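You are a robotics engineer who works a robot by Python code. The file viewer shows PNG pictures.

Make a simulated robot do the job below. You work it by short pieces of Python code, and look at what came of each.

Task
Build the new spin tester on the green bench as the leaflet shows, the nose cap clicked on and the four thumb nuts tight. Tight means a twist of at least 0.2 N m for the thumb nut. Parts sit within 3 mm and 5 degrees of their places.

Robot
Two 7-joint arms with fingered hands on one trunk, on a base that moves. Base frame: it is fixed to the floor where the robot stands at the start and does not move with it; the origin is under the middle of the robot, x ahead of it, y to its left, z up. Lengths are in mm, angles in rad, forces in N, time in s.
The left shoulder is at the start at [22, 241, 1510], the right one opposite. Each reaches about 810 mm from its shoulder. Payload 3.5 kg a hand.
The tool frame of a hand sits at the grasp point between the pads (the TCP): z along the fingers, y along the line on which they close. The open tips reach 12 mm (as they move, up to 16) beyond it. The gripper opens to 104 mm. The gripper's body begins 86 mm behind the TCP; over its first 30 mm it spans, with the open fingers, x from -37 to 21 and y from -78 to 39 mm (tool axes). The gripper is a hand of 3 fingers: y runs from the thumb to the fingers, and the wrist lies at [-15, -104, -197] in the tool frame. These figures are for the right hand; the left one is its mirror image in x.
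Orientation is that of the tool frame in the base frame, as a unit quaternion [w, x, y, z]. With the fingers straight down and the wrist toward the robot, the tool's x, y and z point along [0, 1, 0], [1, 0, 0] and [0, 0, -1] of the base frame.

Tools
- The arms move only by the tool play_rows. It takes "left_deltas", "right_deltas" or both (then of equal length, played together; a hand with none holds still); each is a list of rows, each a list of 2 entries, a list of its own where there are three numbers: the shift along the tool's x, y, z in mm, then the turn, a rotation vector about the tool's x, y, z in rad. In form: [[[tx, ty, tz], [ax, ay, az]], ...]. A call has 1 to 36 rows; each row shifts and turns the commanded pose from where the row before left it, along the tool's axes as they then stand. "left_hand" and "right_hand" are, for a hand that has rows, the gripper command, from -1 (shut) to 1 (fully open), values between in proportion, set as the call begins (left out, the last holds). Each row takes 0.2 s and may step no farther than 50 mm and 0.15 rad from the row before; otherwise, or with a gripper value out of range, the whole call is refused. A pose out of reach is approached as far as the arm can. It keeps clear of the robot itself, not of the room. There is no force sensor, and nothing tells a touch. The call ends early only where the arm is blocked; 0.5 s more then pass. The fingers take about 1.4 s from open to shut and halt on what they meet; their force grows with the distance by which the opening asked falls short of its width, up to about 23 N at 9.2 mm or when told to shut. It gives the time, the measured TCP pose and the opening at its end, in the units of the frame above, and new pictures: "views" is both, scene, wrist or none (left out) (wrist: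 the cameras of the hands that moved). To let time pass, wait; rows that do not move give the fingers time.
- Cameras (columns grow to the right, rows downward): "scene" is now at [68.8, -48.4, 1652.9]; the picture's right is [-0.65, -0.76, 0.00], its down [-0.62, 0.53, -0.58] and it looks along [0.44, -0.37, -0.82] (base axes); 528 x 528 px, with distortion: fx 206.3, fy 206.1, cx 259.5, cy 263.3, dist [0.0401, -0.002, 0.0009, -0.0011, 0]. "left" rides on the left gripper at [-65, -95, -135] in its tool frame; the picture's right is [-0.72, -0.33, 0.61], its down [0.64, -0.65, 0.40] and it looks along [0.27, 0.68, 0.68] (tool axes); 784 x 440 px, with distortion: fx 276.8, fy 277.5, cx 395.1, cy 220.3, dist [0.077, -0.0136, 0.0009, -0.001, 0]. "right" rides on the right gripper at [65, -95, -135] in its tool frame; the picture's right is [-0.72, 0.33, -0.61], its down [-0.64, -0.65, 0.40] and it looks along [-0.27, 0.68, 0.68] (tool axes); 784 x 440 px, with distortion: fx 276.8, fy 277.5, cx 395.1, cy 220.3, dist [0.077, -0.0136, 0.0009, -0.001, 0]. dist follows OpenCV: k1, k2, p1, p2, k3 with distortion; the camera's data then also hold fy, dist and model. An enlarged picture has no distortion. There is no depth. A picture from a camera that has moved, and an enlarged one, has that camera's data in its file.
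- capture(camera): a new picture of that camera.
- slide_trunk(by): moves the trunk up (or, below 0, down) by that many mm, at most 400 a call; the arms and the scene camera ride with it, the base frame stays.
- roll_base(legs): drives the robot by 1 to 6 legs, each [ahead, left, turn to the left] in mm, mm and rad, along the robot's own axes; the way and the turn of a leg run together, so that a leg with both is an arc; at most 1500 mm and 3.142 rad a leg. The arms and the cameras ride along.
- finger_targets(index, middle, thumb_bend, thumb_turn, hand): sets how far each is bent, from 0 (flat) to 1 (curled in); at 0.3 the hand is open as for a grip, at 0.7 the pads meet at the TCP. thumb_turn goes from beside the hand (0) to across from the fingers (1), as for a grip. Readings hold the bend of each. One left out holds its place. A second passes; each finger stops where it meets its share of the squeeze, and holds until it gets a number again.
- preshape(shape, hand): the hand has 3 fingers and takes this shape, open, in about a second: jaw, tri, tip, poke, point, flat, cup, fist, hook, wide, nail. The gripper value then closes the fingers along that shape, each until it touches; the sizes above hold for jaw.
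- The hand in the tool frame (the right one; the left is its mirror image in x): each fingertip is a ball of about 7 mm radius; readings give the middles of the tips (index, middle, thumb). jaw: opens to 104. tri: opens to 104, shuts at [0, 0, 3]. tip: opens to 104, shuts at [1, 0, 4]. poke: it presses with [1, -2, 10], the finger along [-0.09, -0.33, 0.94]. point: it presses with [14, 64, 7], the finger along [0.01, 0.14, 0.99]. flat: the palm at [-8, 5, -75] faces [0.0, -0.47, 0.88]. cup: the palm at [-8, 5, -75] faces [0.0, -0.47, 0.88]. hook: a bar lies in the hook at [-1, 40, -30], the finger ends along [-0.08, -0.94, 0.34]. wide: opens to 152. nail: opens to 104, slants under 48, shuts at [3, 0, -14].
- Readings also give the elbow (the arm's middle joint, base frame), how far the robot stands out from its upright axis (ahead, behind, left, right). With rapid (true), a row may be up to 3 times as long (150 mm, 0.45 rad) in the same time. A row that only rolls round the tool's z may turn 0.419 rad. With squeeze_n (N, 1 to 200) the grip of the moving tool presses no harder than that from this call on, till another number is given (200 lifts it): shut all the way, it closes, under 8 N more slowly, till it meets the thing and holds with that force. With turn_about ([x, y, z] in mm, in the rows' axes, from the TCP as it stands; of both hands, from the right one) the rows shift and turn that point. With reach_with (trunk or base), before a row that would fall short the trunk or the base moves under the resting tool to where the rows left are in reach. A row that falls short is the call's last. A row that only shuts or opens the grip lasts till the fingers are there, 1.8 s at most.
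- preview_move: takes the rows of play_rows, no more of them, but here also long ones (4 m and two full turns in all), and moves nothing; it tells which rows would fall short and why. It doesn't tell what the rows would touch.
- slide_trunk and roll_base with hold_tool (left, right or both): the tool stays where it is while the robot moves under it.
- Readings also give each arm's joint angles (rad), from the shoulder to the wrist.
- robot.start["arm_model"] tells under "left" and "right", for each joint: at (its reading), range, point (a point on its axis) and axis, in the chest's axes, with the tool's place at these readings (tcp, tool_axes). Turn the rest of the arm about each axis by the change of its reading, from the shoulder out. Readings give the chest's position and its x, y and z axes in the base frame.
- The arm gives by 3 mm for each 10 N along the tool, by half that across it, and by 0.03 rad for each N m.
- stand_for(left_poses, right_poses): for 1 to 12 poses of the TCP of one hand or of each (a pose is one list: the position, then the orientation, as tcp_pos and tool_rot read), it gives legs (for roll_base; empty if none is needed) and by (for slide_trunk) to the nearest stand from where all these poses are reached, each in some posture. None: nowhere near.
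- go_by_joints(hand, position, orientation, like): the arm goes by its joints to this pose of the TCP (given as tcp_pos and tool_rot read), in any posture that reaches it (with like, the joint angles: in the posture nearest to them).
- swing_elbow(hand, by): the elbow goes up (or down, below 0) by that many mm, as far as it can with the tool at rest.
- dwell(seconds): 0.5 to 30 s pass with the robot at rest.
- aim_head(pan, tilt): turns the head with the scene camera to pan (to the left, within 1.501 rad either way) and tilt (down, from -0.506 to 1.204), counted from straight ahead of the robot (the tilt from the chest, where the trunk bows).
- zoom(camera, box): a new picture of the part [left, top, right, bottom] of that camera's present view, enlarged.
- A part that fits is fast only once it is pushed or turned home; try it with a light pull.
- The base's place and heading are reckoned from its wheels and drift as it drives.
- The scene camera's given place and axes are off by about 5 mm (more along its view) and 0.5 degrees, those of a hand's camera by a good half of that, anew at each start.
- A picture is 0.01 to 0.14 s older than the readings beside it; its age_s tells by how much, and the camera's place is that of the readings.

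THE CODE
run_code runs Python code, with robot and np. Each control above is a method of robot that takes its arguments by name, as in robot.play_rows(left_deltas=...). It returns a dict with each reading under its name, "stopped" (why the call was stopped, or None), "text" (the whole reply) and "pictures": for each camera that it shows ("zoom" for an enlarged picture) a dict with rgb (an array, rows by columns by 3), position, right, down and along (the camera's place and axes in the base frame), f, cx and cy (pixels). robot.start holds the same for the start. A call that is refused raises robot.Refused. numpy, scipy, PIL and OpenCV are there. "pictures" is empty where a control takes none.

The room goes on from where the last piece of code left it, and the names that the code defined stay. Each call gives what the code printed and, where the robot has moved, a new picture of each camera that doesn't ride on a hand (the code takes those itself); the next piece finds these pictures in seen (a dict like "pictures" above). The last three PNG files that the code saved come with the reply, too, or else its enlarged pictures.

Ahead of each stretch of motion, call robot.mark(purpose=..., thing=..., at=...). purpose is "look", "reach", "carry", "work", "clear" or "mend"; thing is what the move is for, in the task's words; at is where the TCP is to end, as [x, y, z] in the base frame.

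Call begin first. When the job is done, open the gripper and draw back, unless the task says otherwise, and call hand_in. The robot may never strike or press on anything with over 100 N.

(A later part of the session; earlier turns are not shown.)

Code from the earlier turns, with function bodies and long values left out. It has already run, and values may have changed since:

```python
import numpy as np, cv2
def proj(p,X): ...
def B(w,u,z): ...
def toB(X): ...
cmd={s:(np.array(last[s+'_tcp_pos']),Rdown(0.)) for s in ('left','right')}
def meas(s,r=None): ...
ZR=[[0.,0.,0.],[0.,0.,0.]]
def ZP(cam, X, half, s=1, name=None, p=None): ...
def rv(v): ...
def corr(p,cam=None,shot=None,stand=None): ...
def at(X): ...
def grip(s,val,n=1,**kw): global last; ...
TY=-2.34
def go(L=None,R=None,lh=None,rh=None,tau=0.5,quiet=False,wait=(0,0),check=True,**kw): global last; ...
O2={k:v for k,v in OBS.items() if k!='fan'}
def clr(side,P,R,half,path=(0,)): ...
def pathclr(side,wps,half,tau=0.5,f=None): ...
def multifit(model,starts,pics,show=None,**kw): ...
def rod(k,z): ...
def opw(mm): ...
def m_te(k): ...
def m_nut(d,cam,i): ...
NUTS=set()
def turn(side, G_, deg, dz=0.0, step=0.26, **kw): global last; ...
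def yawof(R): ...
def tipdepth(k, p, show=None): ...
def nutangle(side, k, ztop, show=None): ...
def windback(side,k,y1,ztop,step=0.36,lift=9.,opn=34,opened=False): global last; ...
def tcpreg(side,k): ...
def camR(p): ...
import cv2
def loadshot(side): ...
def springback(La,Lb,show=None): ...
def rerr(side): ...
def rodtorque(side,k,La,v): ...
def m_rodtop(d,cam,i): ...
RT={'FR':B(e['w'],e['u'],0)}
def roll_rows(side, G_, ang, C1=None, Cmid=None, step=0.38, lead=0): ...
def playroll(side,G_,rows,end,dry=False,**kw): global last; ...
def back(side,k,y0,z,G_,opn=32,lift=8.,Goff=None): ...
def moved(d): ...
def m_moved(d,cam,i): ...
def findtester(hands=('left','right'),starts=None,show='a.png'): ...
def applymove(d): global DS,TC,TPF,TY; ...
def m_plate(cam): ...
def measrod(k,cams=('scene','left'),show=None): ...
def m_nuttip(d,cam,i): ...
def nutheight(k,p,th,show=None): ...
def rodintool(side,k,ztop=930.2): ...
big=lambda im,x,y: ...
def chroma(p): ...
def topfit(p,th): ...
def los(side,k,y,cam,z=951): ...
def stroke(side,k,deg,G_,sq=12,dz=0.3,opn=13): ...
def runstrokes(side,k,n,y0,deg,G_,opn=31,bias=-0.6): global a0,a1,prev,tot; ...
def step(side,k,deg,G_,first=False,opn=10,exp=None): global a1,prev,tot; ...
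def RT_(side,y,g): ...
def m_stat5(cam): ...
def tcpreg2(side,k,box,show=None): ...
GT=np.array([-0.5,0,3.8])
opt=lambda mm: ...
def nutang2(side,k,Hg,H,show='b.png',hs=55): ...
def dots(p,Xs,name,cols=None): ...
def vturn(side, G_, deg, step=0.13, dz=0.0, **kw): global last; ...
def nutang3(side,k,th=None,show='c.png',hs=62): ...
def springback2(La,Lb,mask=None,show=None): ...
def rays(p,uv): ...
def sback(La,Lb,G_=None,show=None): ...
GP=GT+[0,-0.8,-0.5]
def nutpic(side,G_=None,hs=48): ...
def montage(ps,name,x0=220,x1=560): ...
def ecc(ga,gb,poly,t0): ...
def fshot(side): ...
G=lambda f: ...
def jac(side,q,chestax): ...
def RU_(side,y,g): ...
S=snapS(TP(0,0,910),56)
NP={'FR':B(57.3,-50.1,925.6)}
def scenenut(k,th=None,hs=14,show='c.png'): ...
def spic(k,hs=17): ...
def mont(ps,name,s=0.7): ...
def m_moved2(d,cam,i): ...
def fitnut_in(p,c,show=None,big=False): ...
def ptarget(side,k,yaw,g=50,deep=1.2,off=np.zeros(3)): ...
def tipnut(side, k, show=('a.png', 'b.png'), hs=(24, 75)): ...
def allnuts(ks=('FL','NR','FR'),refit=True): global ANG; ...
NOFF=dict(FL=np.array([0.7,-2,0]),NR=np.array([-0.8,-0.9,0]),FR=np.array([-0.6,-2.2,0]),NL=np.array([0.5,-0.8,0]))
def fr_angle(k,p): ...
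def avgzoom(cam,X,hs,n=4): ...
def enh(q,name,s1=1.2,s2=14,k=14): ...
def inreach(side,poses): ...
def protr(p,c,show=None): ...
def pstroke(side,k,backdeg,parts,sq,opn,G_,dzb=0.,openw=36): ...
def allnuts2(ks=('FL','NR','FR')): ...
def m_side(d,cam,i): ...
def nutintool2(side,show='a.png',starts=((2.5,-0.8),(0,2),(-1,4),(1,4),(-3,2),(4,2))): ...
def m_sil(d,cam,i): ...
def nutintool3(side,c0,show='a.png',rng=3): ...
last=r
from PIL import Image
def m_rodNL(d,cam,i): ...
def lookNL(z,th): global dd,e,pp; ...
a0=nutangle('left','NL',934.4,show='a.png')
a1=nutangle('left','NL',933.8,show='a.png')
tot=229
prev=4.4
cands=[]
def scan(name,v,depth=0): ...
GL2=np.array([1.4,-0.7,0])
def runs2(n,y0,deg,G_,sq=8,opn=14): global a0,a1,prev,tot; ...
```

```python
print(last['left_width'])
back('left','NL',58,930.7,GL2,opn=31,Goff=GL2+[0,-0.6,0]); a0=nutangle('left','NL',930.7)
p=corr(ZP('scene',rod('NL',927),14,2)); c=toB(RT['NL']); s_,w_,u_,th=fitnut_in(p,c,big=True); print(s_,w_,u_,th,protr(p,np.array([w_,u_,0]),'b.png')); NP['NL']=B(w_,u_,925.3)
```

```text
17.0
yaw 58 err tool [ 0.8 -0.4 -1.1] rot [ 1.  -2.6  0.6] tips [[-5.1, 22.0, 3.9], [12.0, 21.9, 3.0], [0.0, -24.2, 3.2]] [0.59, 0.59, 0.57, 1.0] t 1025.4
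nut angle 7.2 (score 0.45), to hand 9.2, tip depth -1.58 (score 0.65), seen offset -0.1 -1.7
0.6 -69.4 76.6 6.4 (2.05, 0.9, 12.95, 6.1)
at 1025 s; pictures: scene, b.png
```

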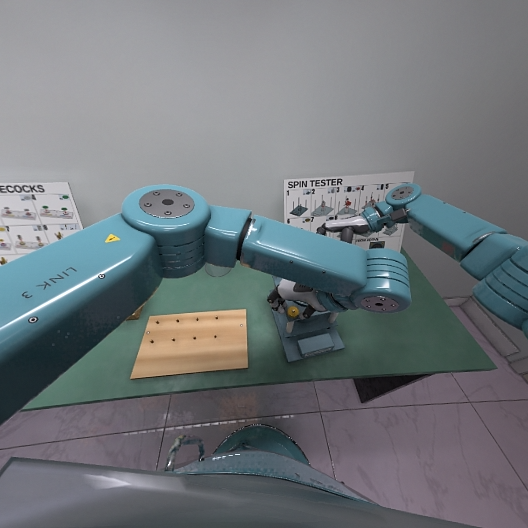

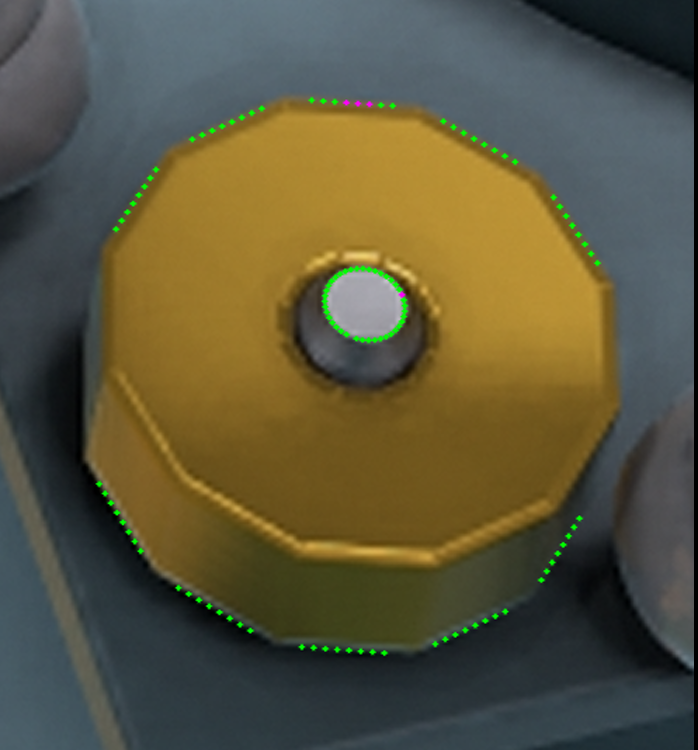

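```python
tot=1367; prev=6.6
stroke('left','NL',150,GL2,sq=200,opn=10,dz=0.); print(last['left_width'])
def angNL(show='a.png'):
    out=[]
    for cam,hs in (('right',45),('scene',14)):
        p=corr(ZP(cam,rod('NL',927),hs,2)); s_,w_,u_,th=fitnut_in(p,toB(NP['NL']),big=True); out.append((cam,s_,w_,u_,th)); 
        if cam=='right': Image.fromarray(p['rgb']).resize((1176,660)).save(show)
        if s_>0.45: out.append(protr(p,np.array([w_,u_,0])))
    print(out)
angNL(); a1=nutangle('left','NL',930.2,show='b.png')
```

```text
yaw -92 err tool [-1.7 -0.6 -0.9] rot [ 1.  -6.2  2.4] tips [[-6.5, 14.2, 3.1], [10.4, 13.6, 2.5], [-4.0, -13.4, 1.8]] [0.66, 0.67, 0.64, 1.0] t 1028.4
18.3
[('right', np.float64(0.34), np.float64(-71.5), np.float64(77.1), np.float64(18.8)), ('scene', np.float64(0.47), np.float64(-69.6), np.float64(77.2), np.float64(19.3)), (2.38, 0.92, 12.93, 19.5)]
nut angle 18.8 (score 0.31), to hand 20.7, tip depth 1.55 (score 0.35), seen offset -1.2 -1.2
at 1028 s; pictures: scene, a.png, b.png
```

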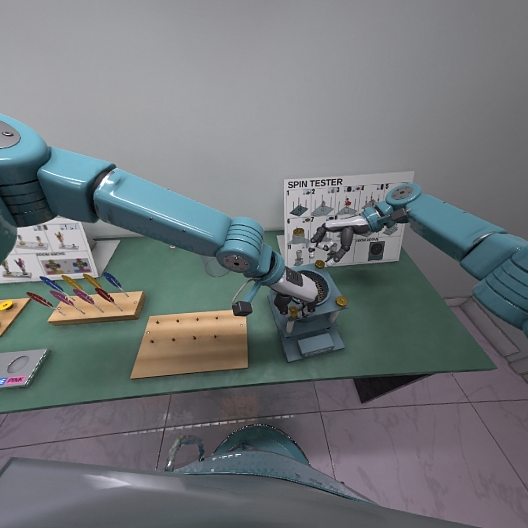

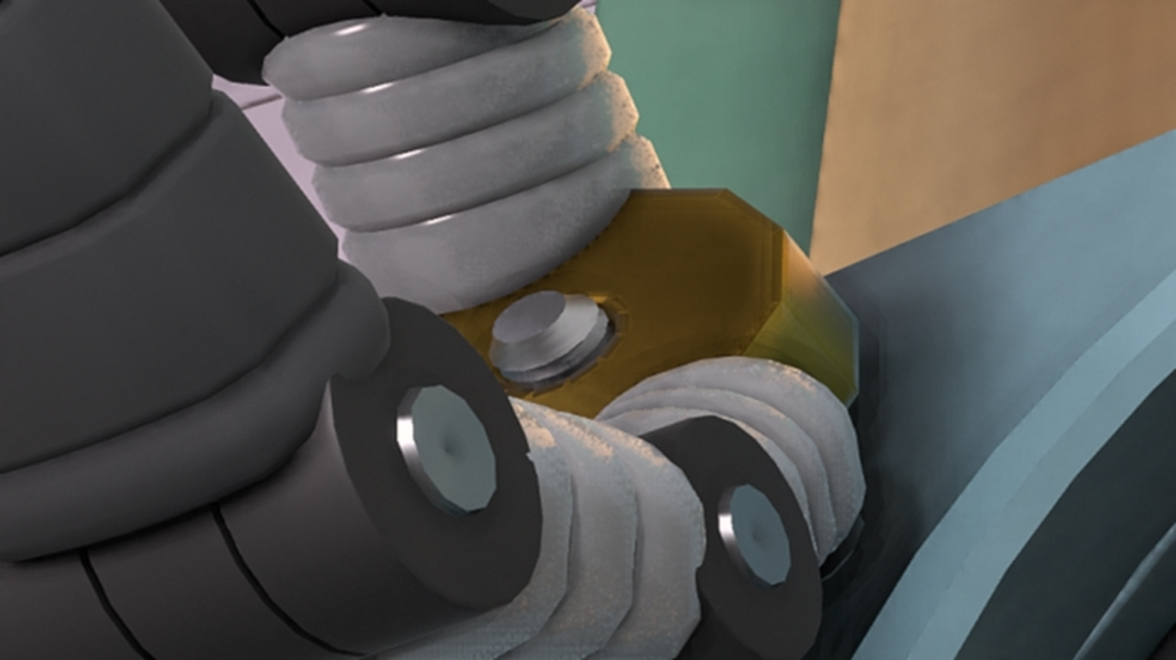

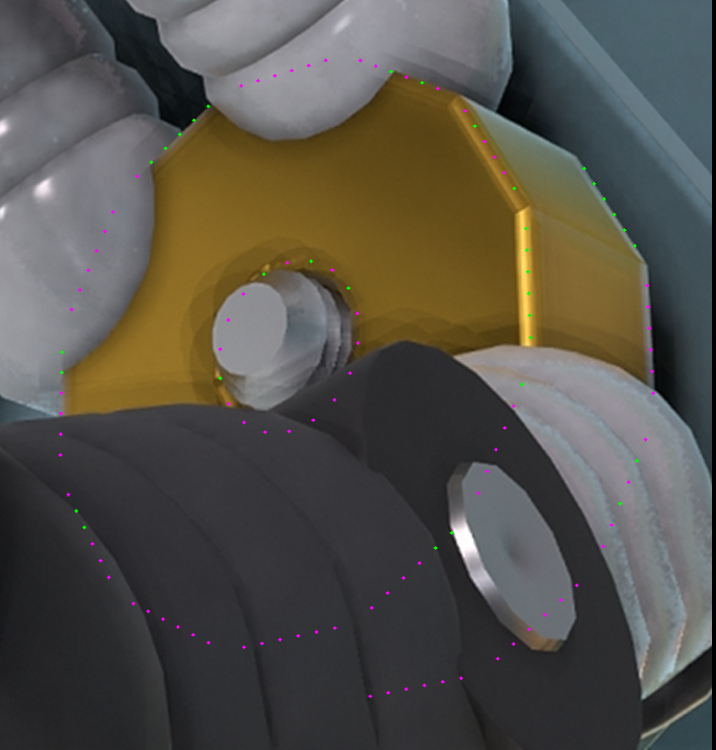

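```python
tot=1504; prev=19.2
for i in range(2):
    turn('left',GL2,40,step=0.2); print(last['left_width']); angNL('a%d.png'%i); a1=nutangle('left','NL',930.1,show='b.png')
```

```text
yaw -132 err [-2.6  1.2  0.2] rot [-2.  1.  5.] tips [[-6.1, 12.9, 3.8], [10.6, 14.0, 1.4], [-4.5, -11.9, 1.0]] t 1029.9
17.8
[('right', np.float64(0.48), np.float64(-71.3), np.float64(77.1), np.float64(28.0)), (2.34, 0.82, 12.92, 28.2), ('scene', np.float64(0.43), np.float64(-69.4), np.float64(76.8), np.float64(28.7))]
nut angle 1.0 (score 0.20), to hand 12.7, tip depth 0.07 (score 0.23), seen offset 0.6 0.6
yaw -172 err [-1.9  3.8 -0.3] rot [2. 1. 0.] tips [[-6.7, 10.7, 3.4], [12.0, 13.6, 3.3], [-9.7, -6.6, 0.8]] t 1031.3
13.2
[('right', np.float64(0.58), np.float64(-71.2), np.float64(78.5), np.float64(22.9)), (2.53, 0.46, 12.74, 23.0), ('scene', np.float64(0.35), np.float64(-68.5), np.float64(75.0), np.float64(25.3))]
nut angle 22.2 (score 0.19), to hand 14.2, tip depth 0.56 (score 0.14), seen offset 1.5 -1.1
at 1031 s; pictures: scene, a0.png, a1.png, b.png
```

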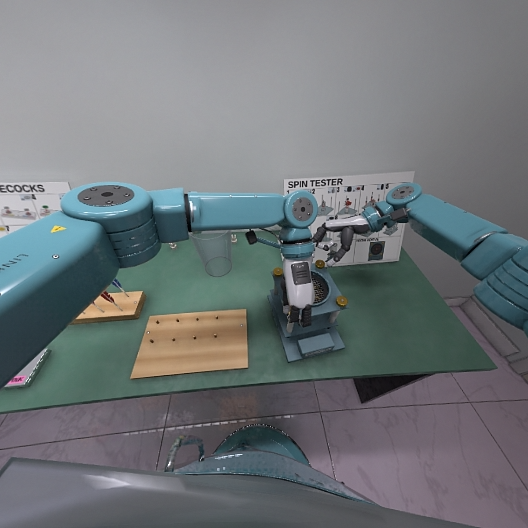

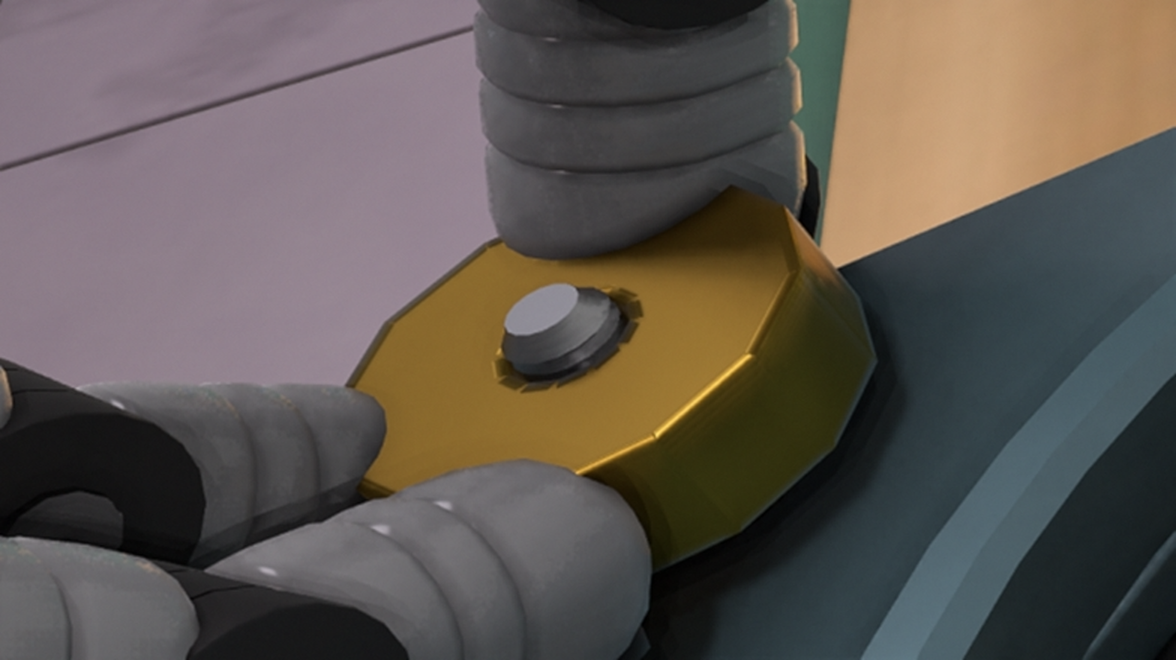

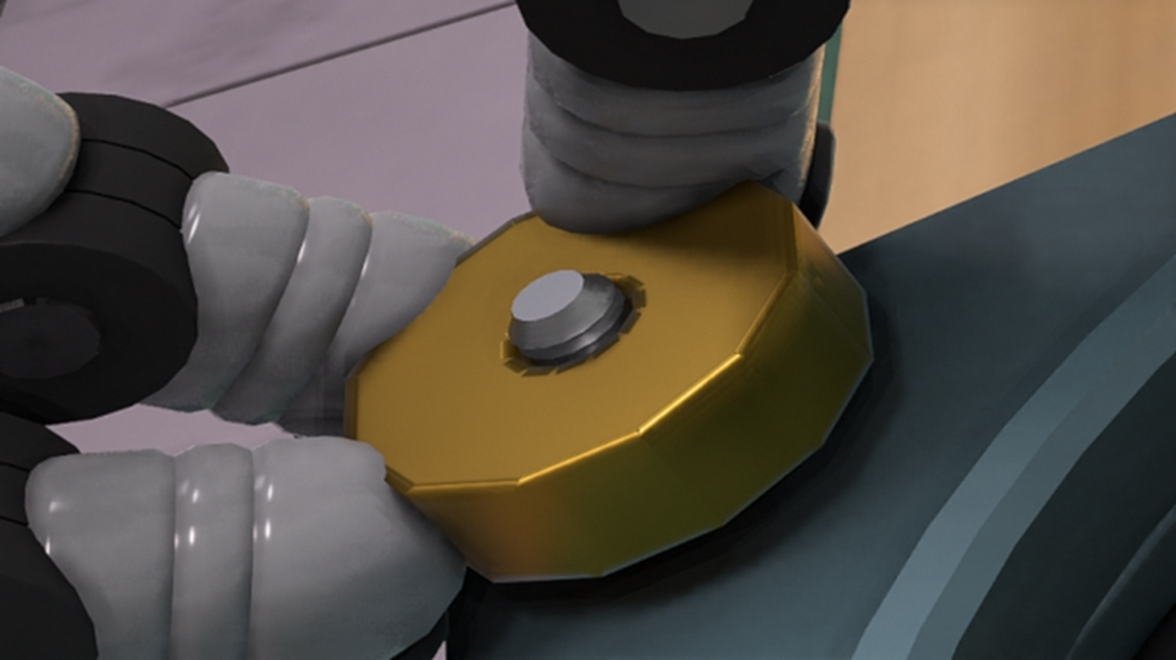

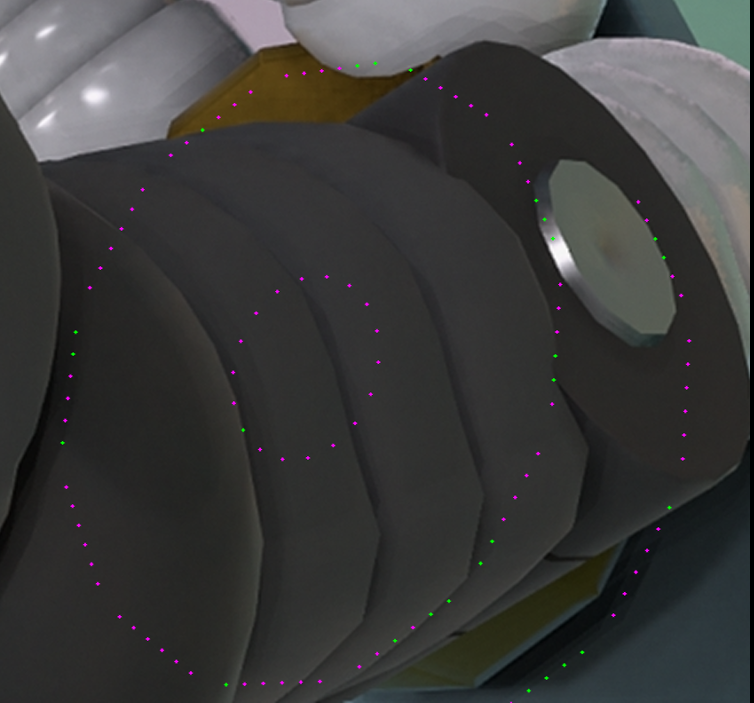

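```python
robot.mark(purpose='clear',thing='thumb nut (near left)',at=at(cmd['left'][0]+[0,0,22]))
P,R=cmd['left']
last=robot.play_rows(left_deltas=[ZR,[[0,0,-2],[0,0,0]],[[0,0,-10],[0,0,0]],[[0,0,-10],[0,0,0]]],left_hand=opw(32)); cmd['left']=(P+R@[0,0,-22],R); rerr('left')
NUTS.add('NL'); NOFF['NL']=np.array([-0.6,-0.8,0])
allnuts2(('FL','NR','FR','NL'))
angNL()
```

```text
err tool [-0.6  0.8  0.7] rot [ 1.1 -4.3  0.1] tips [[-6.9, 23.7, 3.9], [11.4, 23.0, 4.0], [-0.3, -24.2, 2.9]] [0.57, 0.58, 0.57, 1.0] t 1033.4
FL at 48.8 95.9 score 0.76 angle to the rods 3.3 (change -0.6) protrusion 2.42
NR at -50.5 -41.7 score 0.68 angle to the rods 17.4 (change -0.1) protrusion 2.32
FR at 67.9 -22.6 score 0.64 angle to the rods 1.1 (change +0.6) protrusion 2.36
NL at -69.3 76.8 score 0.37 angle to the rods 13.9 (change +13.9) protrusion 3.2
rods heading 9.2
[('right', np.float64(0.55), np.float64(-71.3), np.float64(79.2), np.float64(22.9)), (2.26, 0.8, 12.98, 23.3), ('scene', np.float64(0.36), np.float64(-69.3), np.float64(76.8), np.float64(23.0))]
at 1033 s; pictures: scene, a.png
```

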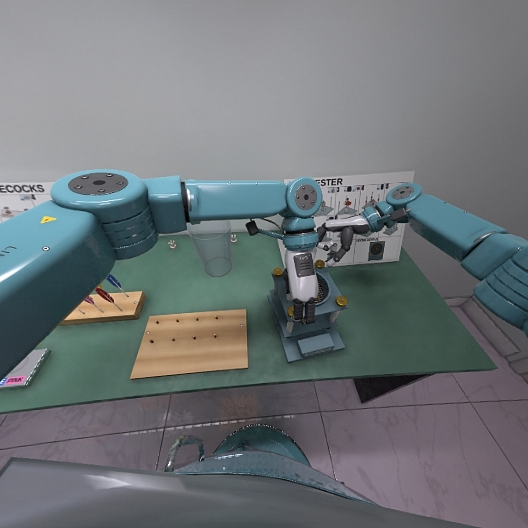

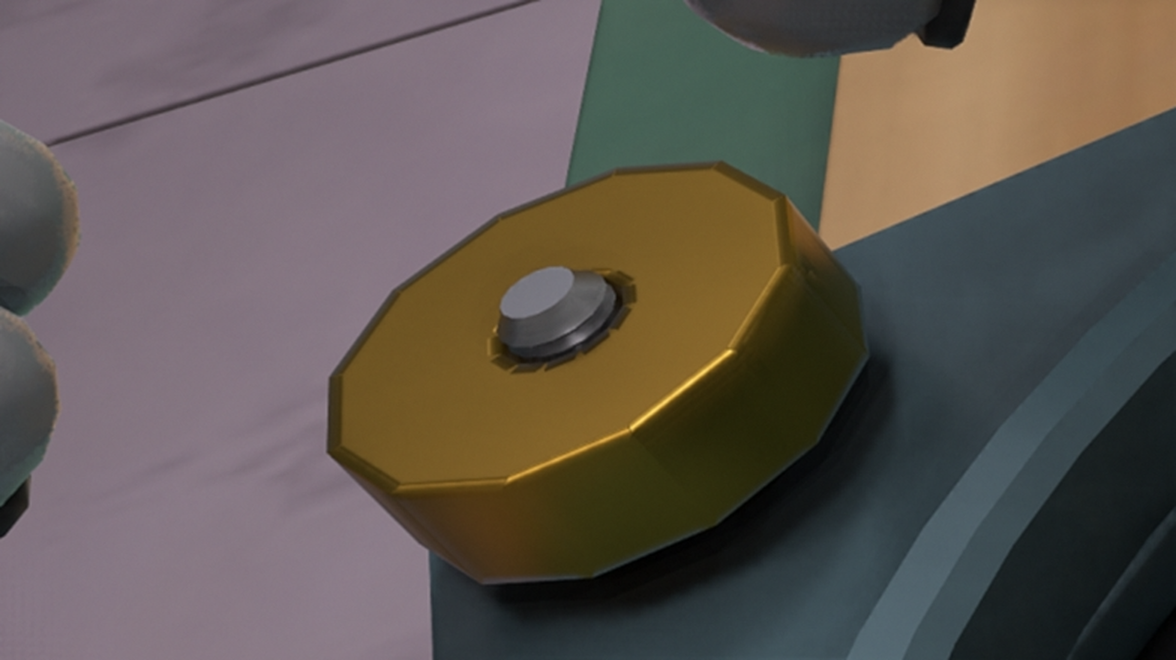

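```python
def ltarget(k,yaw,g=48,z=924.9,deep=0.5):
    R=RT_('left',yaw,g); h=R[:,2]*[1,1,0]; h/=np.linalg.norm(h); X=np.r_[NP[k][:2],z]; return X+h*deep-R@GT,R
print(list(O2.keys()))
for k in ('NL','FL','FR','NR'):
    out=[]
    for y in range(-190,41,15):
        P,R=ltarget(k,y)
        P0,R0=cmd['left']; y0=-172
        poses=[(P0+[0,0,40],R0)]+[(P0*(1-f)+P*f+[0,0,45],RT_('left',y0+(y-y0)*f,48*f)) for f in (0.25,0.5,0.75,1)]+[(P,R)]
        ok,t_=inreach('left',poses)
        c=clr('left',P,R,20); c={kk:v for kk,v in c.items() if kk not in (k,'c'+k)}; kk=min(c,key=lambda x:c[x][0])
        out.append('%d:%s(%s %.0f)'%(y,'OK' if ok else ('alt' if 'another posture' in t_ else 'no'),kk,c[kk][0]))
    print(k,' '.join(out))
```

```text
['FL', 'FR', 'NL', 'NR', 'tube', 'duct', 'mesh', 'sFR', 'sNR', 'sFL', 'sNL', 'f1', 'f2', 'top', 'cFL', 'cFR', 'cNL', 'cNR', 'plate']
NL -190:OK(plate 0) -175:OK(plate 0) -160:OK(plate 0) -145:OK(plate 2) -130:OK(plate 5) -115:OK(plate 4) -100:OK(plate -1) -85:no(plate -4) -70:no(plate -4) -55:no(plate -4) -40:OK(plate -4) -25:OK(top -6) -10:no(top -7) 5:no(top -6) 20:no(plate -4) 35:no(plate -4)
FL -190:OK(tube -17) -175:OK(tube -14) -160:OK(plate -4) -145:OK(plate -4) -130:OK(plate -4) -115:OK(top -6) -100:OK(top -7) -85:OK(top -6) -70:OK(plate -4) -55:OK(plate -3) -40:OK(plate 0) -25:OK(plate 4) -10:OK(plate 1) 5:no(plate 0) 20:no(top -1) 35:no(top -2)
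FR -190:no(top -7) -175:no(top -6) -160:OK(plate -4) -145:OK(plate -4) -130:OK(plate -0) -115:OK(plate 4) -100:OK(plate 1) -85:OK(plate 0) -70:OK(top -1) -55:OK(top -2) -40:no(top -2) -25:no(top 0) -10:no(plate 0) 5:no(plate 0) 20:no(plate 0) 35:no(plate 2)
NR -190:OK(plate 0) -175:OK(plate 0) -160:OK(top -1) -145:OK(top -2) -130:OK(top -2) -115:OK(top -1) -100:OK(plate 0) -85:OK(plate 0) -70:OK(plate 0) -55:OK(plate 2) -40:no(plate 5) -25:no(plate 4) -10:no(plate -1) 5:no(plate -4) 20:no(plate -4) 35:no(plate -4)
at 1033 s; pictures: scene
```

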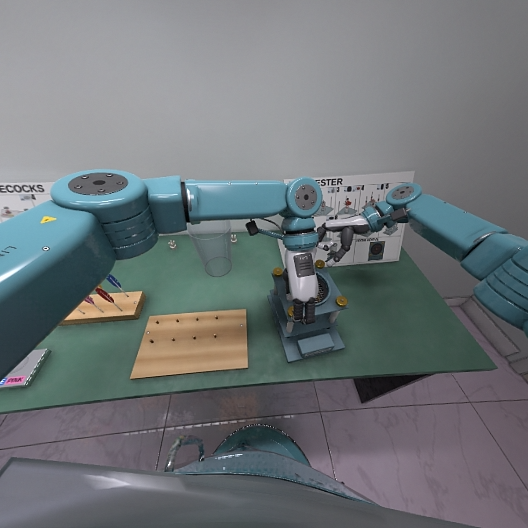

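```python
NP['NL']=B(-69.4,76.8,925.3)
Pt,Rt=ltarget('NL',-107); P,R=cmd['left']
wp=[((P+Pt+[0,0,32])/2+[0,0,6],RT_('left',-140,24),60,0.7),(Pt+[0,0,30],Rt,60,0.7)]
pathclr('left',wp,20)
robot.mark(purpose='reach',thing='near-left thumb nut',at=[float(x) for x in Pt])
go(wp,None,tau=0.3)
r=robot.preshape(shape='tip',hand='left'); last=r; print(r['left_fingertips'],r['left_bend'],r['left_width'],r['clock'])
def nut_vs_pinch(k,show='a.png',hs=62,side='left'):
    Pm_,Rm_=meas(side); p=corr(ZP(side,np.r_[NP[k][:2],927],hs,2)); c=toB(NP[k])
    d=multifit(lambda d,cam,i:m_nut(dict(d,tw=0,tu=0),cam,i),[dict(w=c[0]+a_,u=c[1]+b_,z=930.2,th=t) for t in (0,10,20) for a_,b_ in ((0,0),(2,0),(-2,0),(0,2),(0,-2))],[p],Ss=(30,20,12,7,4,3),show=show,prior=dict(z=3))
    X=B(d['w'],d['u'],d['z']); G=Pm_+Rm_@GT
    print('nut',np.round([d['w'],d['u'],d['z']],1),'angle %.1f'%((d['th']-TY)%30),'| top centre minus pinch',(toB(X)-toB(G)).round(1)); return X,d
X,d=nut_vs_pinch('NL',hs=45)
r=robot.capture(camera='left'); Image.fromarray(r['pictures']['left']['rgb']).save('b.png')
```

```text
13 {'FL': (86.4, 't2', 0), 'FR': (143.3, 't2', 0), 'NL': (14.8, 't3', 0), 'NR': (91.2, 'm3', 9), 'tube': (182.4, 'cam', 0), 'duct': (43.2, 't3', 0), 'mesh': (34.5, 't3', 0), 'sFR': (145.2, 't2', 0), 'sNR': (96.2, 'i3', 12), 'sFL': (90.7, 't2', 0), 'sNL': (31.3, 'i3', 0), 'f1': (337.9, 'cam', 6), 'f2': (324.6, 'cam', 6), 'top': (20.9, 't3', 0), 'cFL': (80.9, 't2', 0), 'cFR': (136.3, 't2', 0), 'cNL': (23.8, 'i3', 0), 'cNR': (86.4, 'i3', 12), 'plate': (24.4, 't3', 0), 'fan': (98.1, 't3', 0)}
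12 rows: ['every row is in reach']
left P [ 436.7 -594.4  959.1] B [-73.   78.3 959.1] err [-1.4  1.4  1.3] rot mrad [-0.8 -0.6 -2.7] w 33.2 q [1.32, 0.47, -1.69, 2.35, 0.23, -1.09, 0.12]
t 1036.3 stopped None [] chest [148.5, -405.0, 1211.6]
[[0.0, 57.5, 2.1], [9.0, -3.1, -42.6], [-0.7, -58.6, 2.1]] [0.32, 0.9, 0.3, 0.97] 96.4 1037.2
0.721 {'w': -69.5, 'u': 77.1, 'z': 931.9, 'th': -6.8}
0.721 {'w': -69.5, 'u': 77.1, 'z': 931.9, 'th': -6.8}
0.721 {'w': -69.5, 'u': 77.1, 'z': 931.9, 'th': -6.8}
nut [-69.5  77.1 931.9] angle 13.9 | top centre minus pinch [  0.7  -0.2 -24.3]
at 1038 s; pictures: scene, a.png, b.png
```

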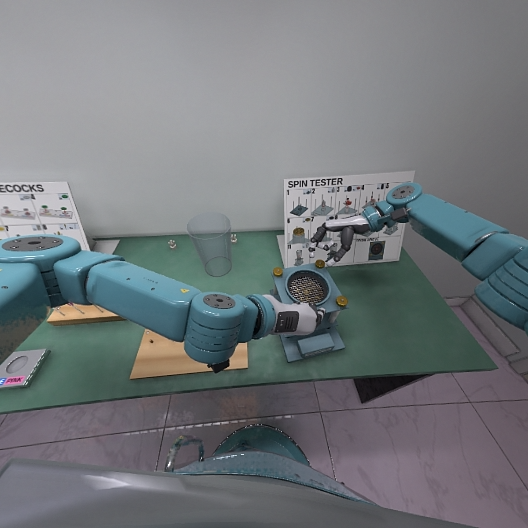

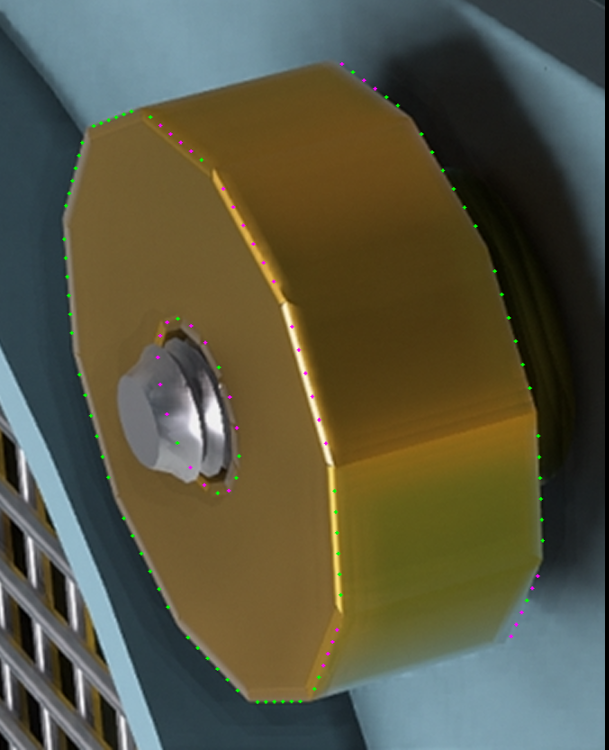

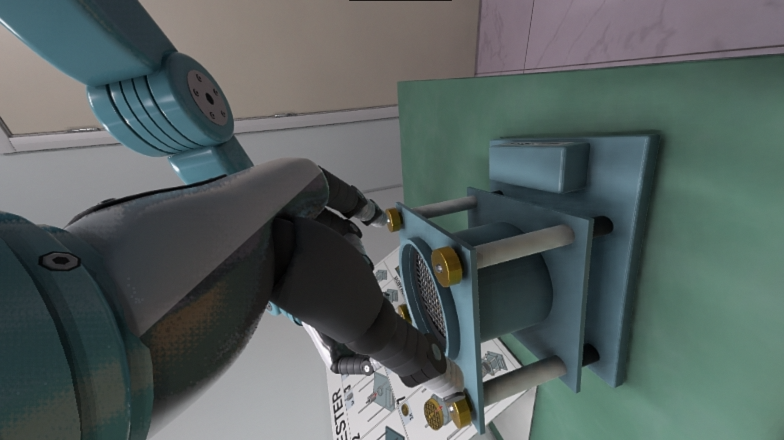

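```python
def down_on(k,X,depth=5.5,deep=0.5,side='left',opn=38):
    P,R=cmd[side]; Pm_,Rm_=meas(side); h=R[:,2]*[1,1,0]; h/=np.linalg.norm(h)
    e=X+h*deep-[0,0,depth]-(Pm_+Rm_@GT); print('move',e.round(1))
    go([(P+e+[0,0,20],R,14),(P+e,R,40)],None,lh=opt(opn),tau=0.3,quiet=True); rerr(side)
down_on('NL',X)
X2,d=nut_vs_pinch('NL',hs=55)
q=ZP('right',rod('NL',925),70,2,name='b.png')
for dg in (60,68,75):
    P,R=cmd['left']; ax=R.T@np.array([0,0,-1.]); rows=[[[0,0,0],[float(v) for v in ax*np.radians(dg)/10]]]*10
    print(dg,robot.preview_move(left_deltas=rows,turn_about=[float(x) for x in GP])['text'].split('\n')[0][:120])
```

```text
move [  1.1  -0.6 -29.8]
8 rows: ['every row is in reach']
err tool [-0.6 -0.3 -0.5] rot [ 2.5 -1.5 -5.4] tips [[-0.7, 25.8, 3.8], [9.6, -3.9, -46.8], [0.5, -26.2, 2.5]] [0.55, 0.93, 0.56, 1.0] t 1040.7
0.691 {'w': -69.0, 'u': 77.2, 'z': 930.9, 'th': 23.0}
0.691 {'w': -69.0, 'u': 77.2, 'z': 930.9, 'th': -7.0}
0.691 {'w': -69.0, 'u': 77.2, 'z': 930.9, 'th': 23.0}
nut [-69.   77.2 930.9] angle 13.6 | top centre minus pinch [-0.7  0.4  5.9]
60 every row is in reach
68 every row is in reach
75 every row is in reach
at 1041 s; pictures: scene, a.png, b.png
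```

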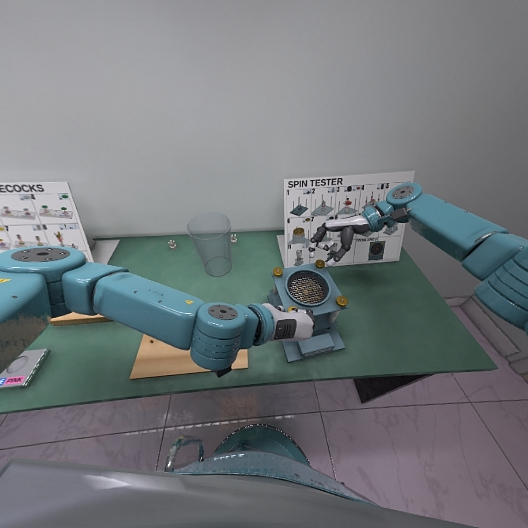

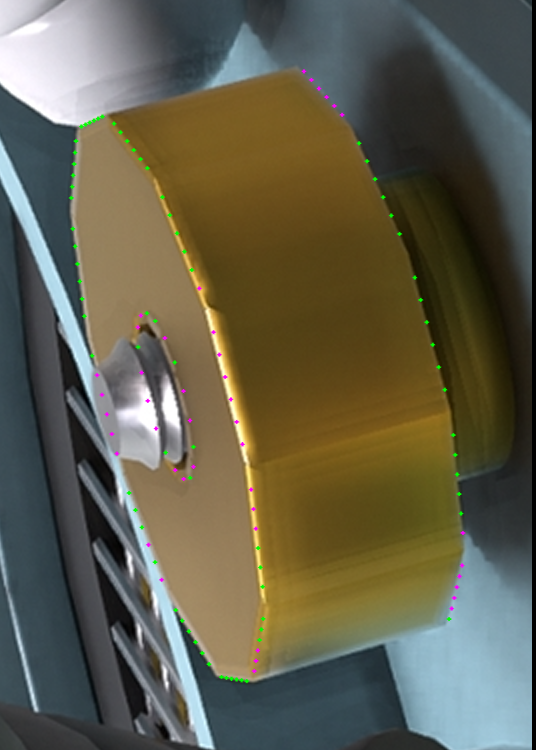

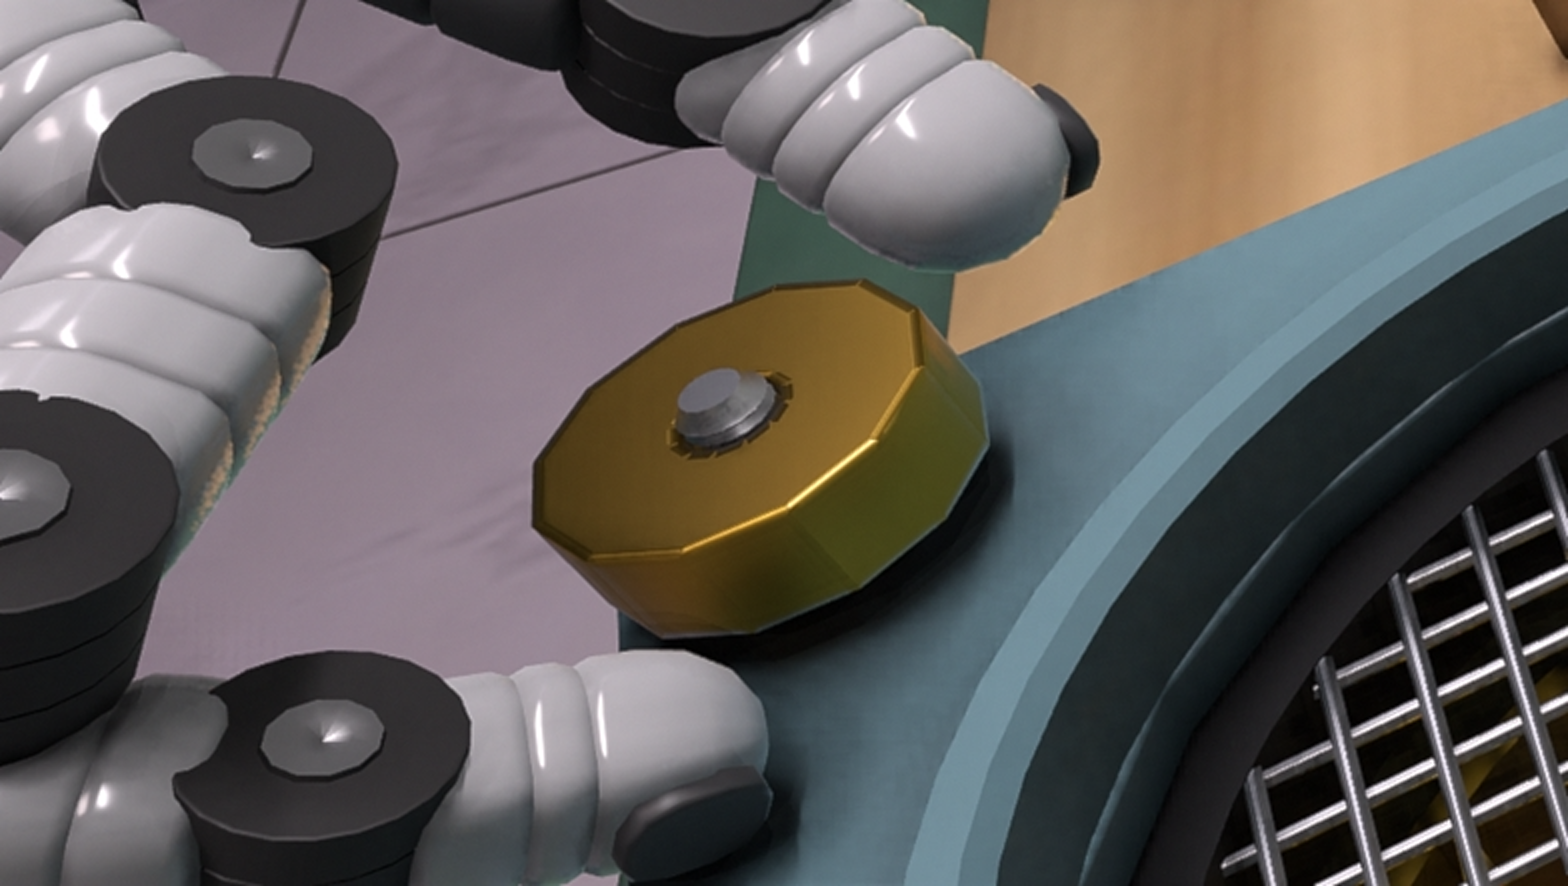

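```python
robot.mark(purpose='work',thing='near-left thumb nut: tighten',at=at(cmd['left'][0]))
def obs(k,cam='right',hs=60):
    return corr(ZP(cam,np.r_[NP[k][:2],927],hs,1 if cam!='scene' else 2))
def obsang(k,ps,off=(-1.8,2.0,0)):
    out=[]
    for p in ps:
        s_,w_,u_,th=fitnut_in(p,toB(NP[k])+off,big=True); out.append((float(s_),float(w_),float(u_),round(float((th-TY)%30),1)))
    print(out); return out
ps=[obs('NL')]
grip('left',opt(9),1,squeeze_n=16); rerr('left'); ps.append(obs('NL'))
for i in range(4):
    vturn('left',GP,17,step=0.13); ps.append(obs('NL')); print(last['left_width'])
grip('left',opt(37),1); ps.append(obs('NL'))
o=obsang('NL',ps)
def mont2(ps,name,cols=4,s=0.6):
    ims=[cv2.resize(p['rgb'],None,fx=s,fy=s,interpolation=cv2.INTER_AREA) for p in ps]
    while len(ims)%cols: ims.append(np.zeros_like(ims[0]))
    Image.fromarray(np.vstack([np.hstack(ims[i:i+cols]) for i in range(0,len(ims),cols)])).save(name)
mont2(ps,'a.png')
print(protr(corr(ZP('right',rod('NL',927),45,2)),np.array([o[-1][1],o[-1][2],0])))
```

```text
left width 18.5 tips [[0.2, 13.9, 3.2], [9.9, -2.9, -52.7], [1.5, -13.9, 1.5]] bend [0.65, 0.97, 0.64, 1.0] t 1042.1 None
err tool [ 1.4 -0.7  0.6] rot [ 0.4 -2.8 -1.7] tips [[0.2, 13.9, 3.2], [9.9, -2.9, -52.7], [1.5, -13.9, 1.5]] [0.65, 0.97, 0.64, 1.0] t 1042.1
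err tool [ 4.4 -1.4  0.7] rot [-5.6 -5.   4.8] tips [[-2.1, 14.9, 3.7], [8.3, -1.9, -57.4], [-0.4, -10.8, 1.8]] [0.64, 1.0, 0.65, 1.0] t 1043.4
16.4
err tool [ 4.6 -1.3  0. ] rot [-8.4 -8.7 -0.5] tips [[-2.1, 14.9, 3.7], [8.3, -1.9, -57.4], [1.5, -10.4, 1.4]] [0.63, 1.0, 0.65, 1.0] t 1045.5
15.3
err tool [ 4.7 -1.1  0.3] rot [-5.6 -5.1  6.2] tips [[-2.1, 14.9, 3.7], [8.3, -1.9, -57.4], [1.5, -10.4, 1.4]] [0.63, 1.0, 0.65, 1.0] t 1046.9
15.2
err tool [2.1 0.6 0.4] rot [-1.7 -5.6 -2.1] tips [[-0.1, 16.0, 3.7], [8.0, -1.4, -57.6], [2.1, -11.7, 2.2]] [0.62, 1.0, 0.66, 1.0] t 1049.8
13.1
left width 40.0 tips [[-0.2, 26.2, 2.5], [9.3, -3.5, -48.2], [0.4, -26.2, 2.9]] bend [0.55, 0.93, 0.55, 1.0] t 1051.4 None
[(0.78, -72.1, 79.0, 13.8), (0.57, -71.8, 78.8, 11.9), (0.47, -71.9, 78.7, 0.7), (0.57, -72.0, 76.6, 16.3), (0.58, -71.6, 76.6, 3.8), (0.7, -71.6, 76.4, 3.1), (0.75, -72.2, 77.7, 3.9)]
(2.26, 0.83, 12.93, 13.3)
at 1051 s; pictures: scene, a.png
```

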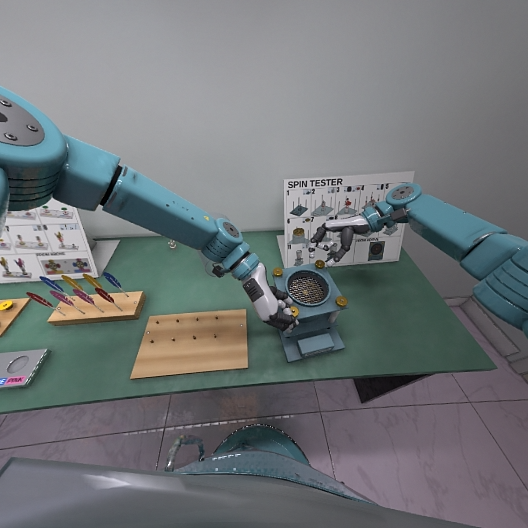

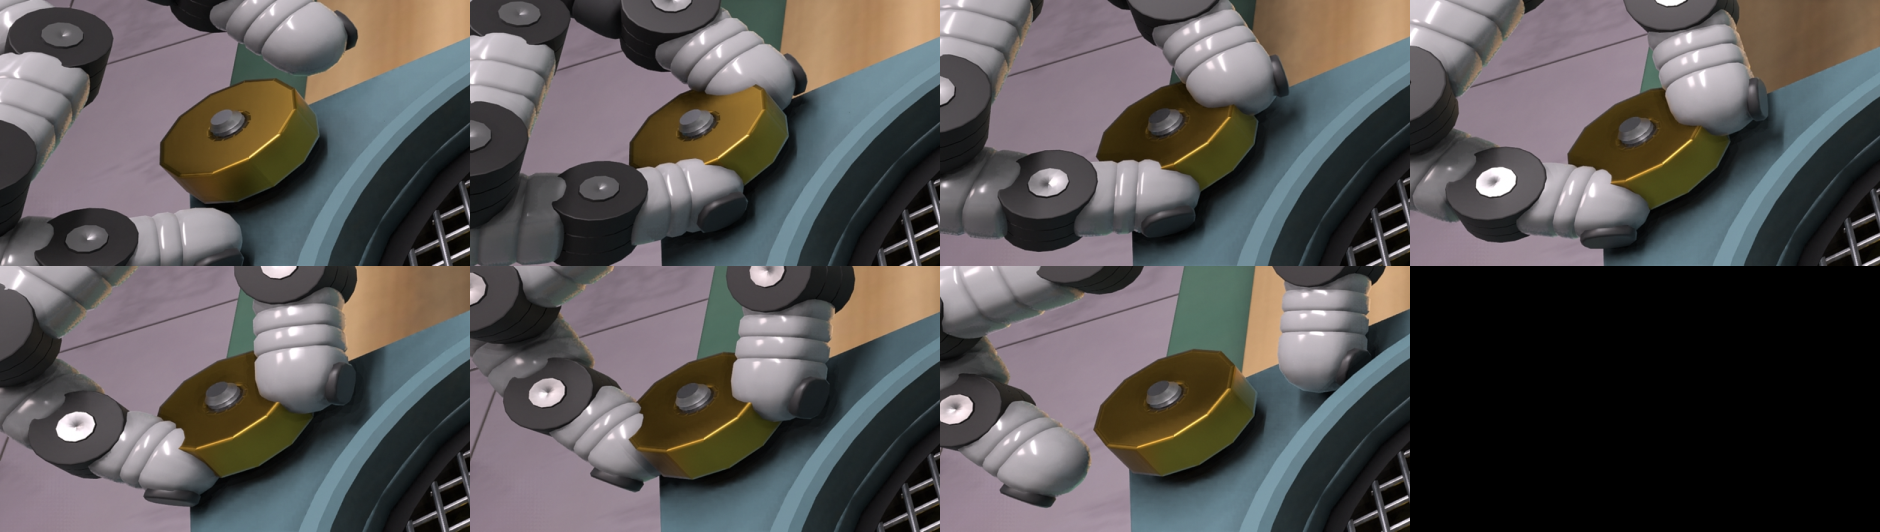

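```python
def sturn(side,G_,deg,shift=(0,0,0),step=0.14,lead=0,**kw):
    # turn about the vertical through G_ (cw>0) while the pivot shifts by 'shift' given in the END tool axes
    global last
    P,R=cmd[side]; C=P+R@G_; ax=R.T@np.array([0,0,-1.]); a=np.radians(deg); n=max(2,int(np.ceil(abs(a)/step))+1); w=np.ones(n); w[0]=w[-1]=0.5; w/=w.sum()
    R2=R@rv(ax*a); dC=R2@np.array(shift,float); rows=[ZR]*lead; Ri=R
    for x in w:
        rows.append([[float(v) for v in Ri.T@dC*x],[float(v) for v in ax*a*x]]); Ri=Ri@rv(ax*a*x)
    ta=[float(x) for x in G_]
    t_=robot.preview_move(**{side+'_deltas':rows},turn_about=ta)['text']; assert 'every row is in reach' in t_,t_
    r=robot.play_rows(**{side+'_deltas':rows},turn_about=ta,**kw); last=r
    if r['stopped']: print('!!!',r['text']); raise RuntimeError('stopped')
    cmd[side]=(C+dC-R2@G_,R2); print(r[side+'_width'],end=' '); rerr(side)
def lyaw(): return yawof(cmd['left'][1]@rv([0,-np.radians(48),0]))
print(lyaw())
X,d=nut_vs_pinch('NL',hs=55)
Pm_,Rm_=meas('left'); print('in tool',(Rm_.T@(X-[0,0,5.5]-Pm_)-GT).round(1))
```

```text
-174.99999999999957
0.636 {'w': -69.3, 'u': 73.3, 'z': 929.2, 'th': -17.3}
0.635 {'w': -69.3, 'u': 73.3, 'z': 929.2, 'th': 12.7}
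0.634 {'w': -69.3, 'u': 73.3, 'z': 929.2, 'th': 12.8}
nut [-69.3  73.3 929.2] angle 3.4 | top centre minus pinch [ 0.7 -3.   3.3]
in tool [ 0.4 -0.4  3.7]
at 1051 s; pictures: a.png
```

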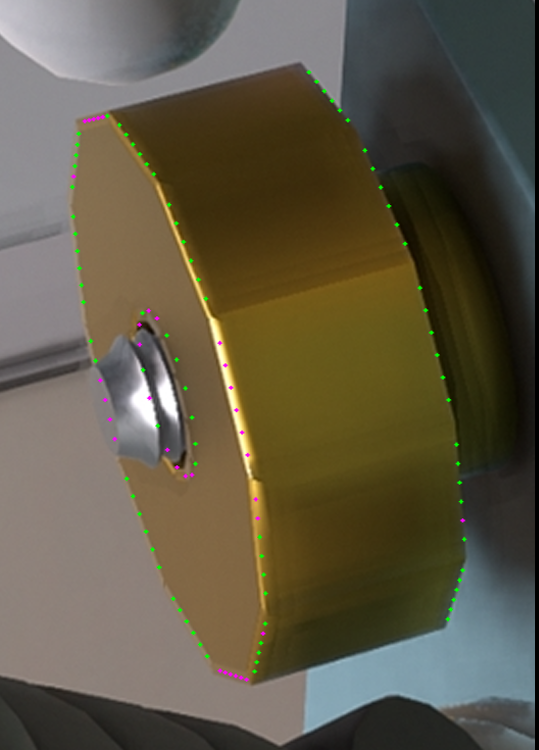

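```python
def bturn(G_,deg,shift=(0,0,0),side='left',**kw):
    P,R=cmd[side]; ax=R.T@np.array([0,0,-1.]); R2=R@rv(ax*np.radians(deg)); dC=B(*shift)-B(0,0,0)
    sturn(side,G_,deg,R2.T@dC,**kw)
bturn(GP,-68,(-1.6,-0.7,-0.9))
X,d=nut_vs_pinch('NL',hs=55)
```

```text
40.1 err tool [-0.2  0.7 -1.4] rot [-0.5  1.2 -7.2] tips [[-0.2, 26.2, 2.5], [8.5, -4.8, -47.4], [0.4, -26.2, 3.4]] [0.55, 0.93, 0.55, 1.0] t 1053.8
0.697 {'w': -68.8, 'u': 77.3, 'z': 930.7, 'th': 14.0}
0.697 {'w': -68.8, 'u': 77.3, 'z': 930.7, 'th': -16.0}
0.697 {'w': -68.8, 'u': 77.3, 'z': 930.7, 'th': 44.0}
nut [-68.8  77.3 930.7] angle 4.7 | top centre minus pinch [1.8 2.  5.7]
at 1054 s; pictures: scene, a.png
```

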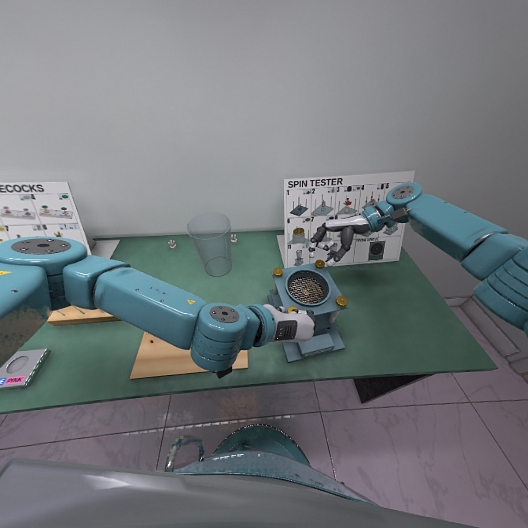

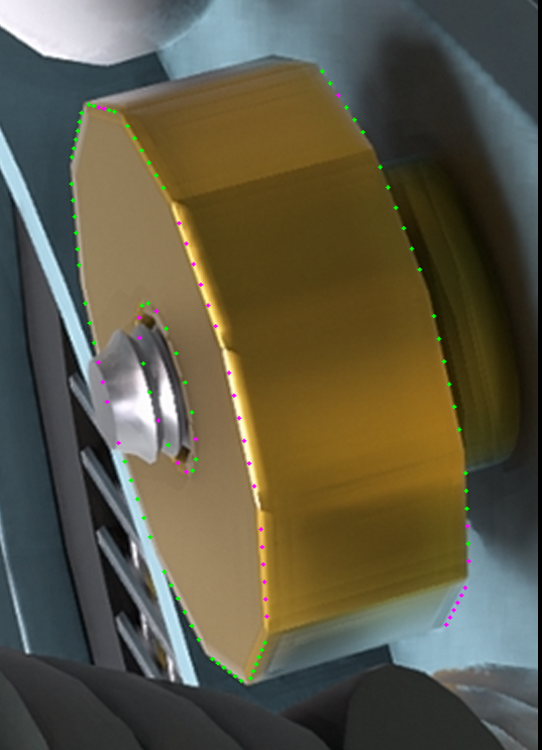

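```python
def closeshift(opn,sq,shift=(0,0,0),side='left'):
    global last
    P,R=cmd[side]; dC=B(*shift)-B(0,0,0)
    last=robot.play_rows(**{side+'_deltas':[[[float(v) for v in R.T@dC],[0,0,0]],ZR,ZR],side+'_hand':opt(opn)},squeeze_n=sq); cmd[side]=(P+dC,R); print(last[side+'_width'],end=' '); rerr(side)
ps=[obs('NL')]
closeshift(8,16,(0.5,1.7,0)); ps.append(obs('NL'))
bturn(GP,31,(0.8,-1.45,-0.9)); ps.append(obs('NL'))
bturn(GP,31,(0.8,-1.45,-0.9)); ps.append(obs('NL'))
grip('left',opt(37),1); ps.append(obs('NL'))
o=obsang('NL',ps); mont2(ps,'a.png',cols=3,s=0.75)
print(protr(corr(ZP('right',rod('NL',927),45,2)),np.array([o[-1][1],o[-1][2],0])))
X,d=nut_vs_pinch('NL',hs=55,show='b.png')
```

```text
23.9 err tool [-2.4 -0.1 -4.9] rot [ 0.   0.2 -9.5] tips [[-0.7, 12.7, 2.1], [8.0, -4.7, -50.3], [-1.3, -12.7, 0.3]] [0.67, 0.95, 0.62, 1.0] t 1055.3
15.0 err tool [ -4.5   4.8 -10.9] rot [-7.7  2.1 -7.5] tips [[-2.1, 8.1, 1.8], [7.9, -2.9, -56.4], [-4.7, -5.8, 0.3]] [0.71, 0.99, 0.65, 1.0] t 1058.8
9.1 err tool [-3.5  6.6 -7.7] rot [ 3.8 19.2 -1.5] tips [[-1.3, 11.8, 3.2], [7.7, -2.7, -49.9], [-7.9, 2.6, -2.5]] [0.66, 0.95, 0.77, 0.99] t 1062.7
left width 35.5 tips [[-0.5, 26.3, 4.1], [9.1, -4.2, -47.0], [2.1, -27.6, 2.2]] bend [0.55, 0.93, 0.56, 1.0] t 1066.1 None
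[(0.75, -72.3, 77.5, 5.0), (0.65, -70.1, 76.5, 7.2), (0.7, -69.8, 77.0, 4.5), (0.66, -72.1, 77.0, 6.8), (0.79, -70.2, 77.3, 6.7)]
(2.48, 0.87, 12.89, 16.0)
0.641 {'w': -69.0, 'u': 73.5, 'z': 930.7, 'th': 45.9}
0.641 {'w': -69.0, 'u': 73.5, 'z': 930.7, 'th': 15.9}
0.641 {'w': -69.0, 'u': 73.5, 'z': 930.7, 'th': 15.9}
nut [-69.   73.5 930.7] angle 6.6 | top centre minus pinch [-1.3 -1.4  6.7]
at 1069 s; pictures: scene, a.png, b.png
```

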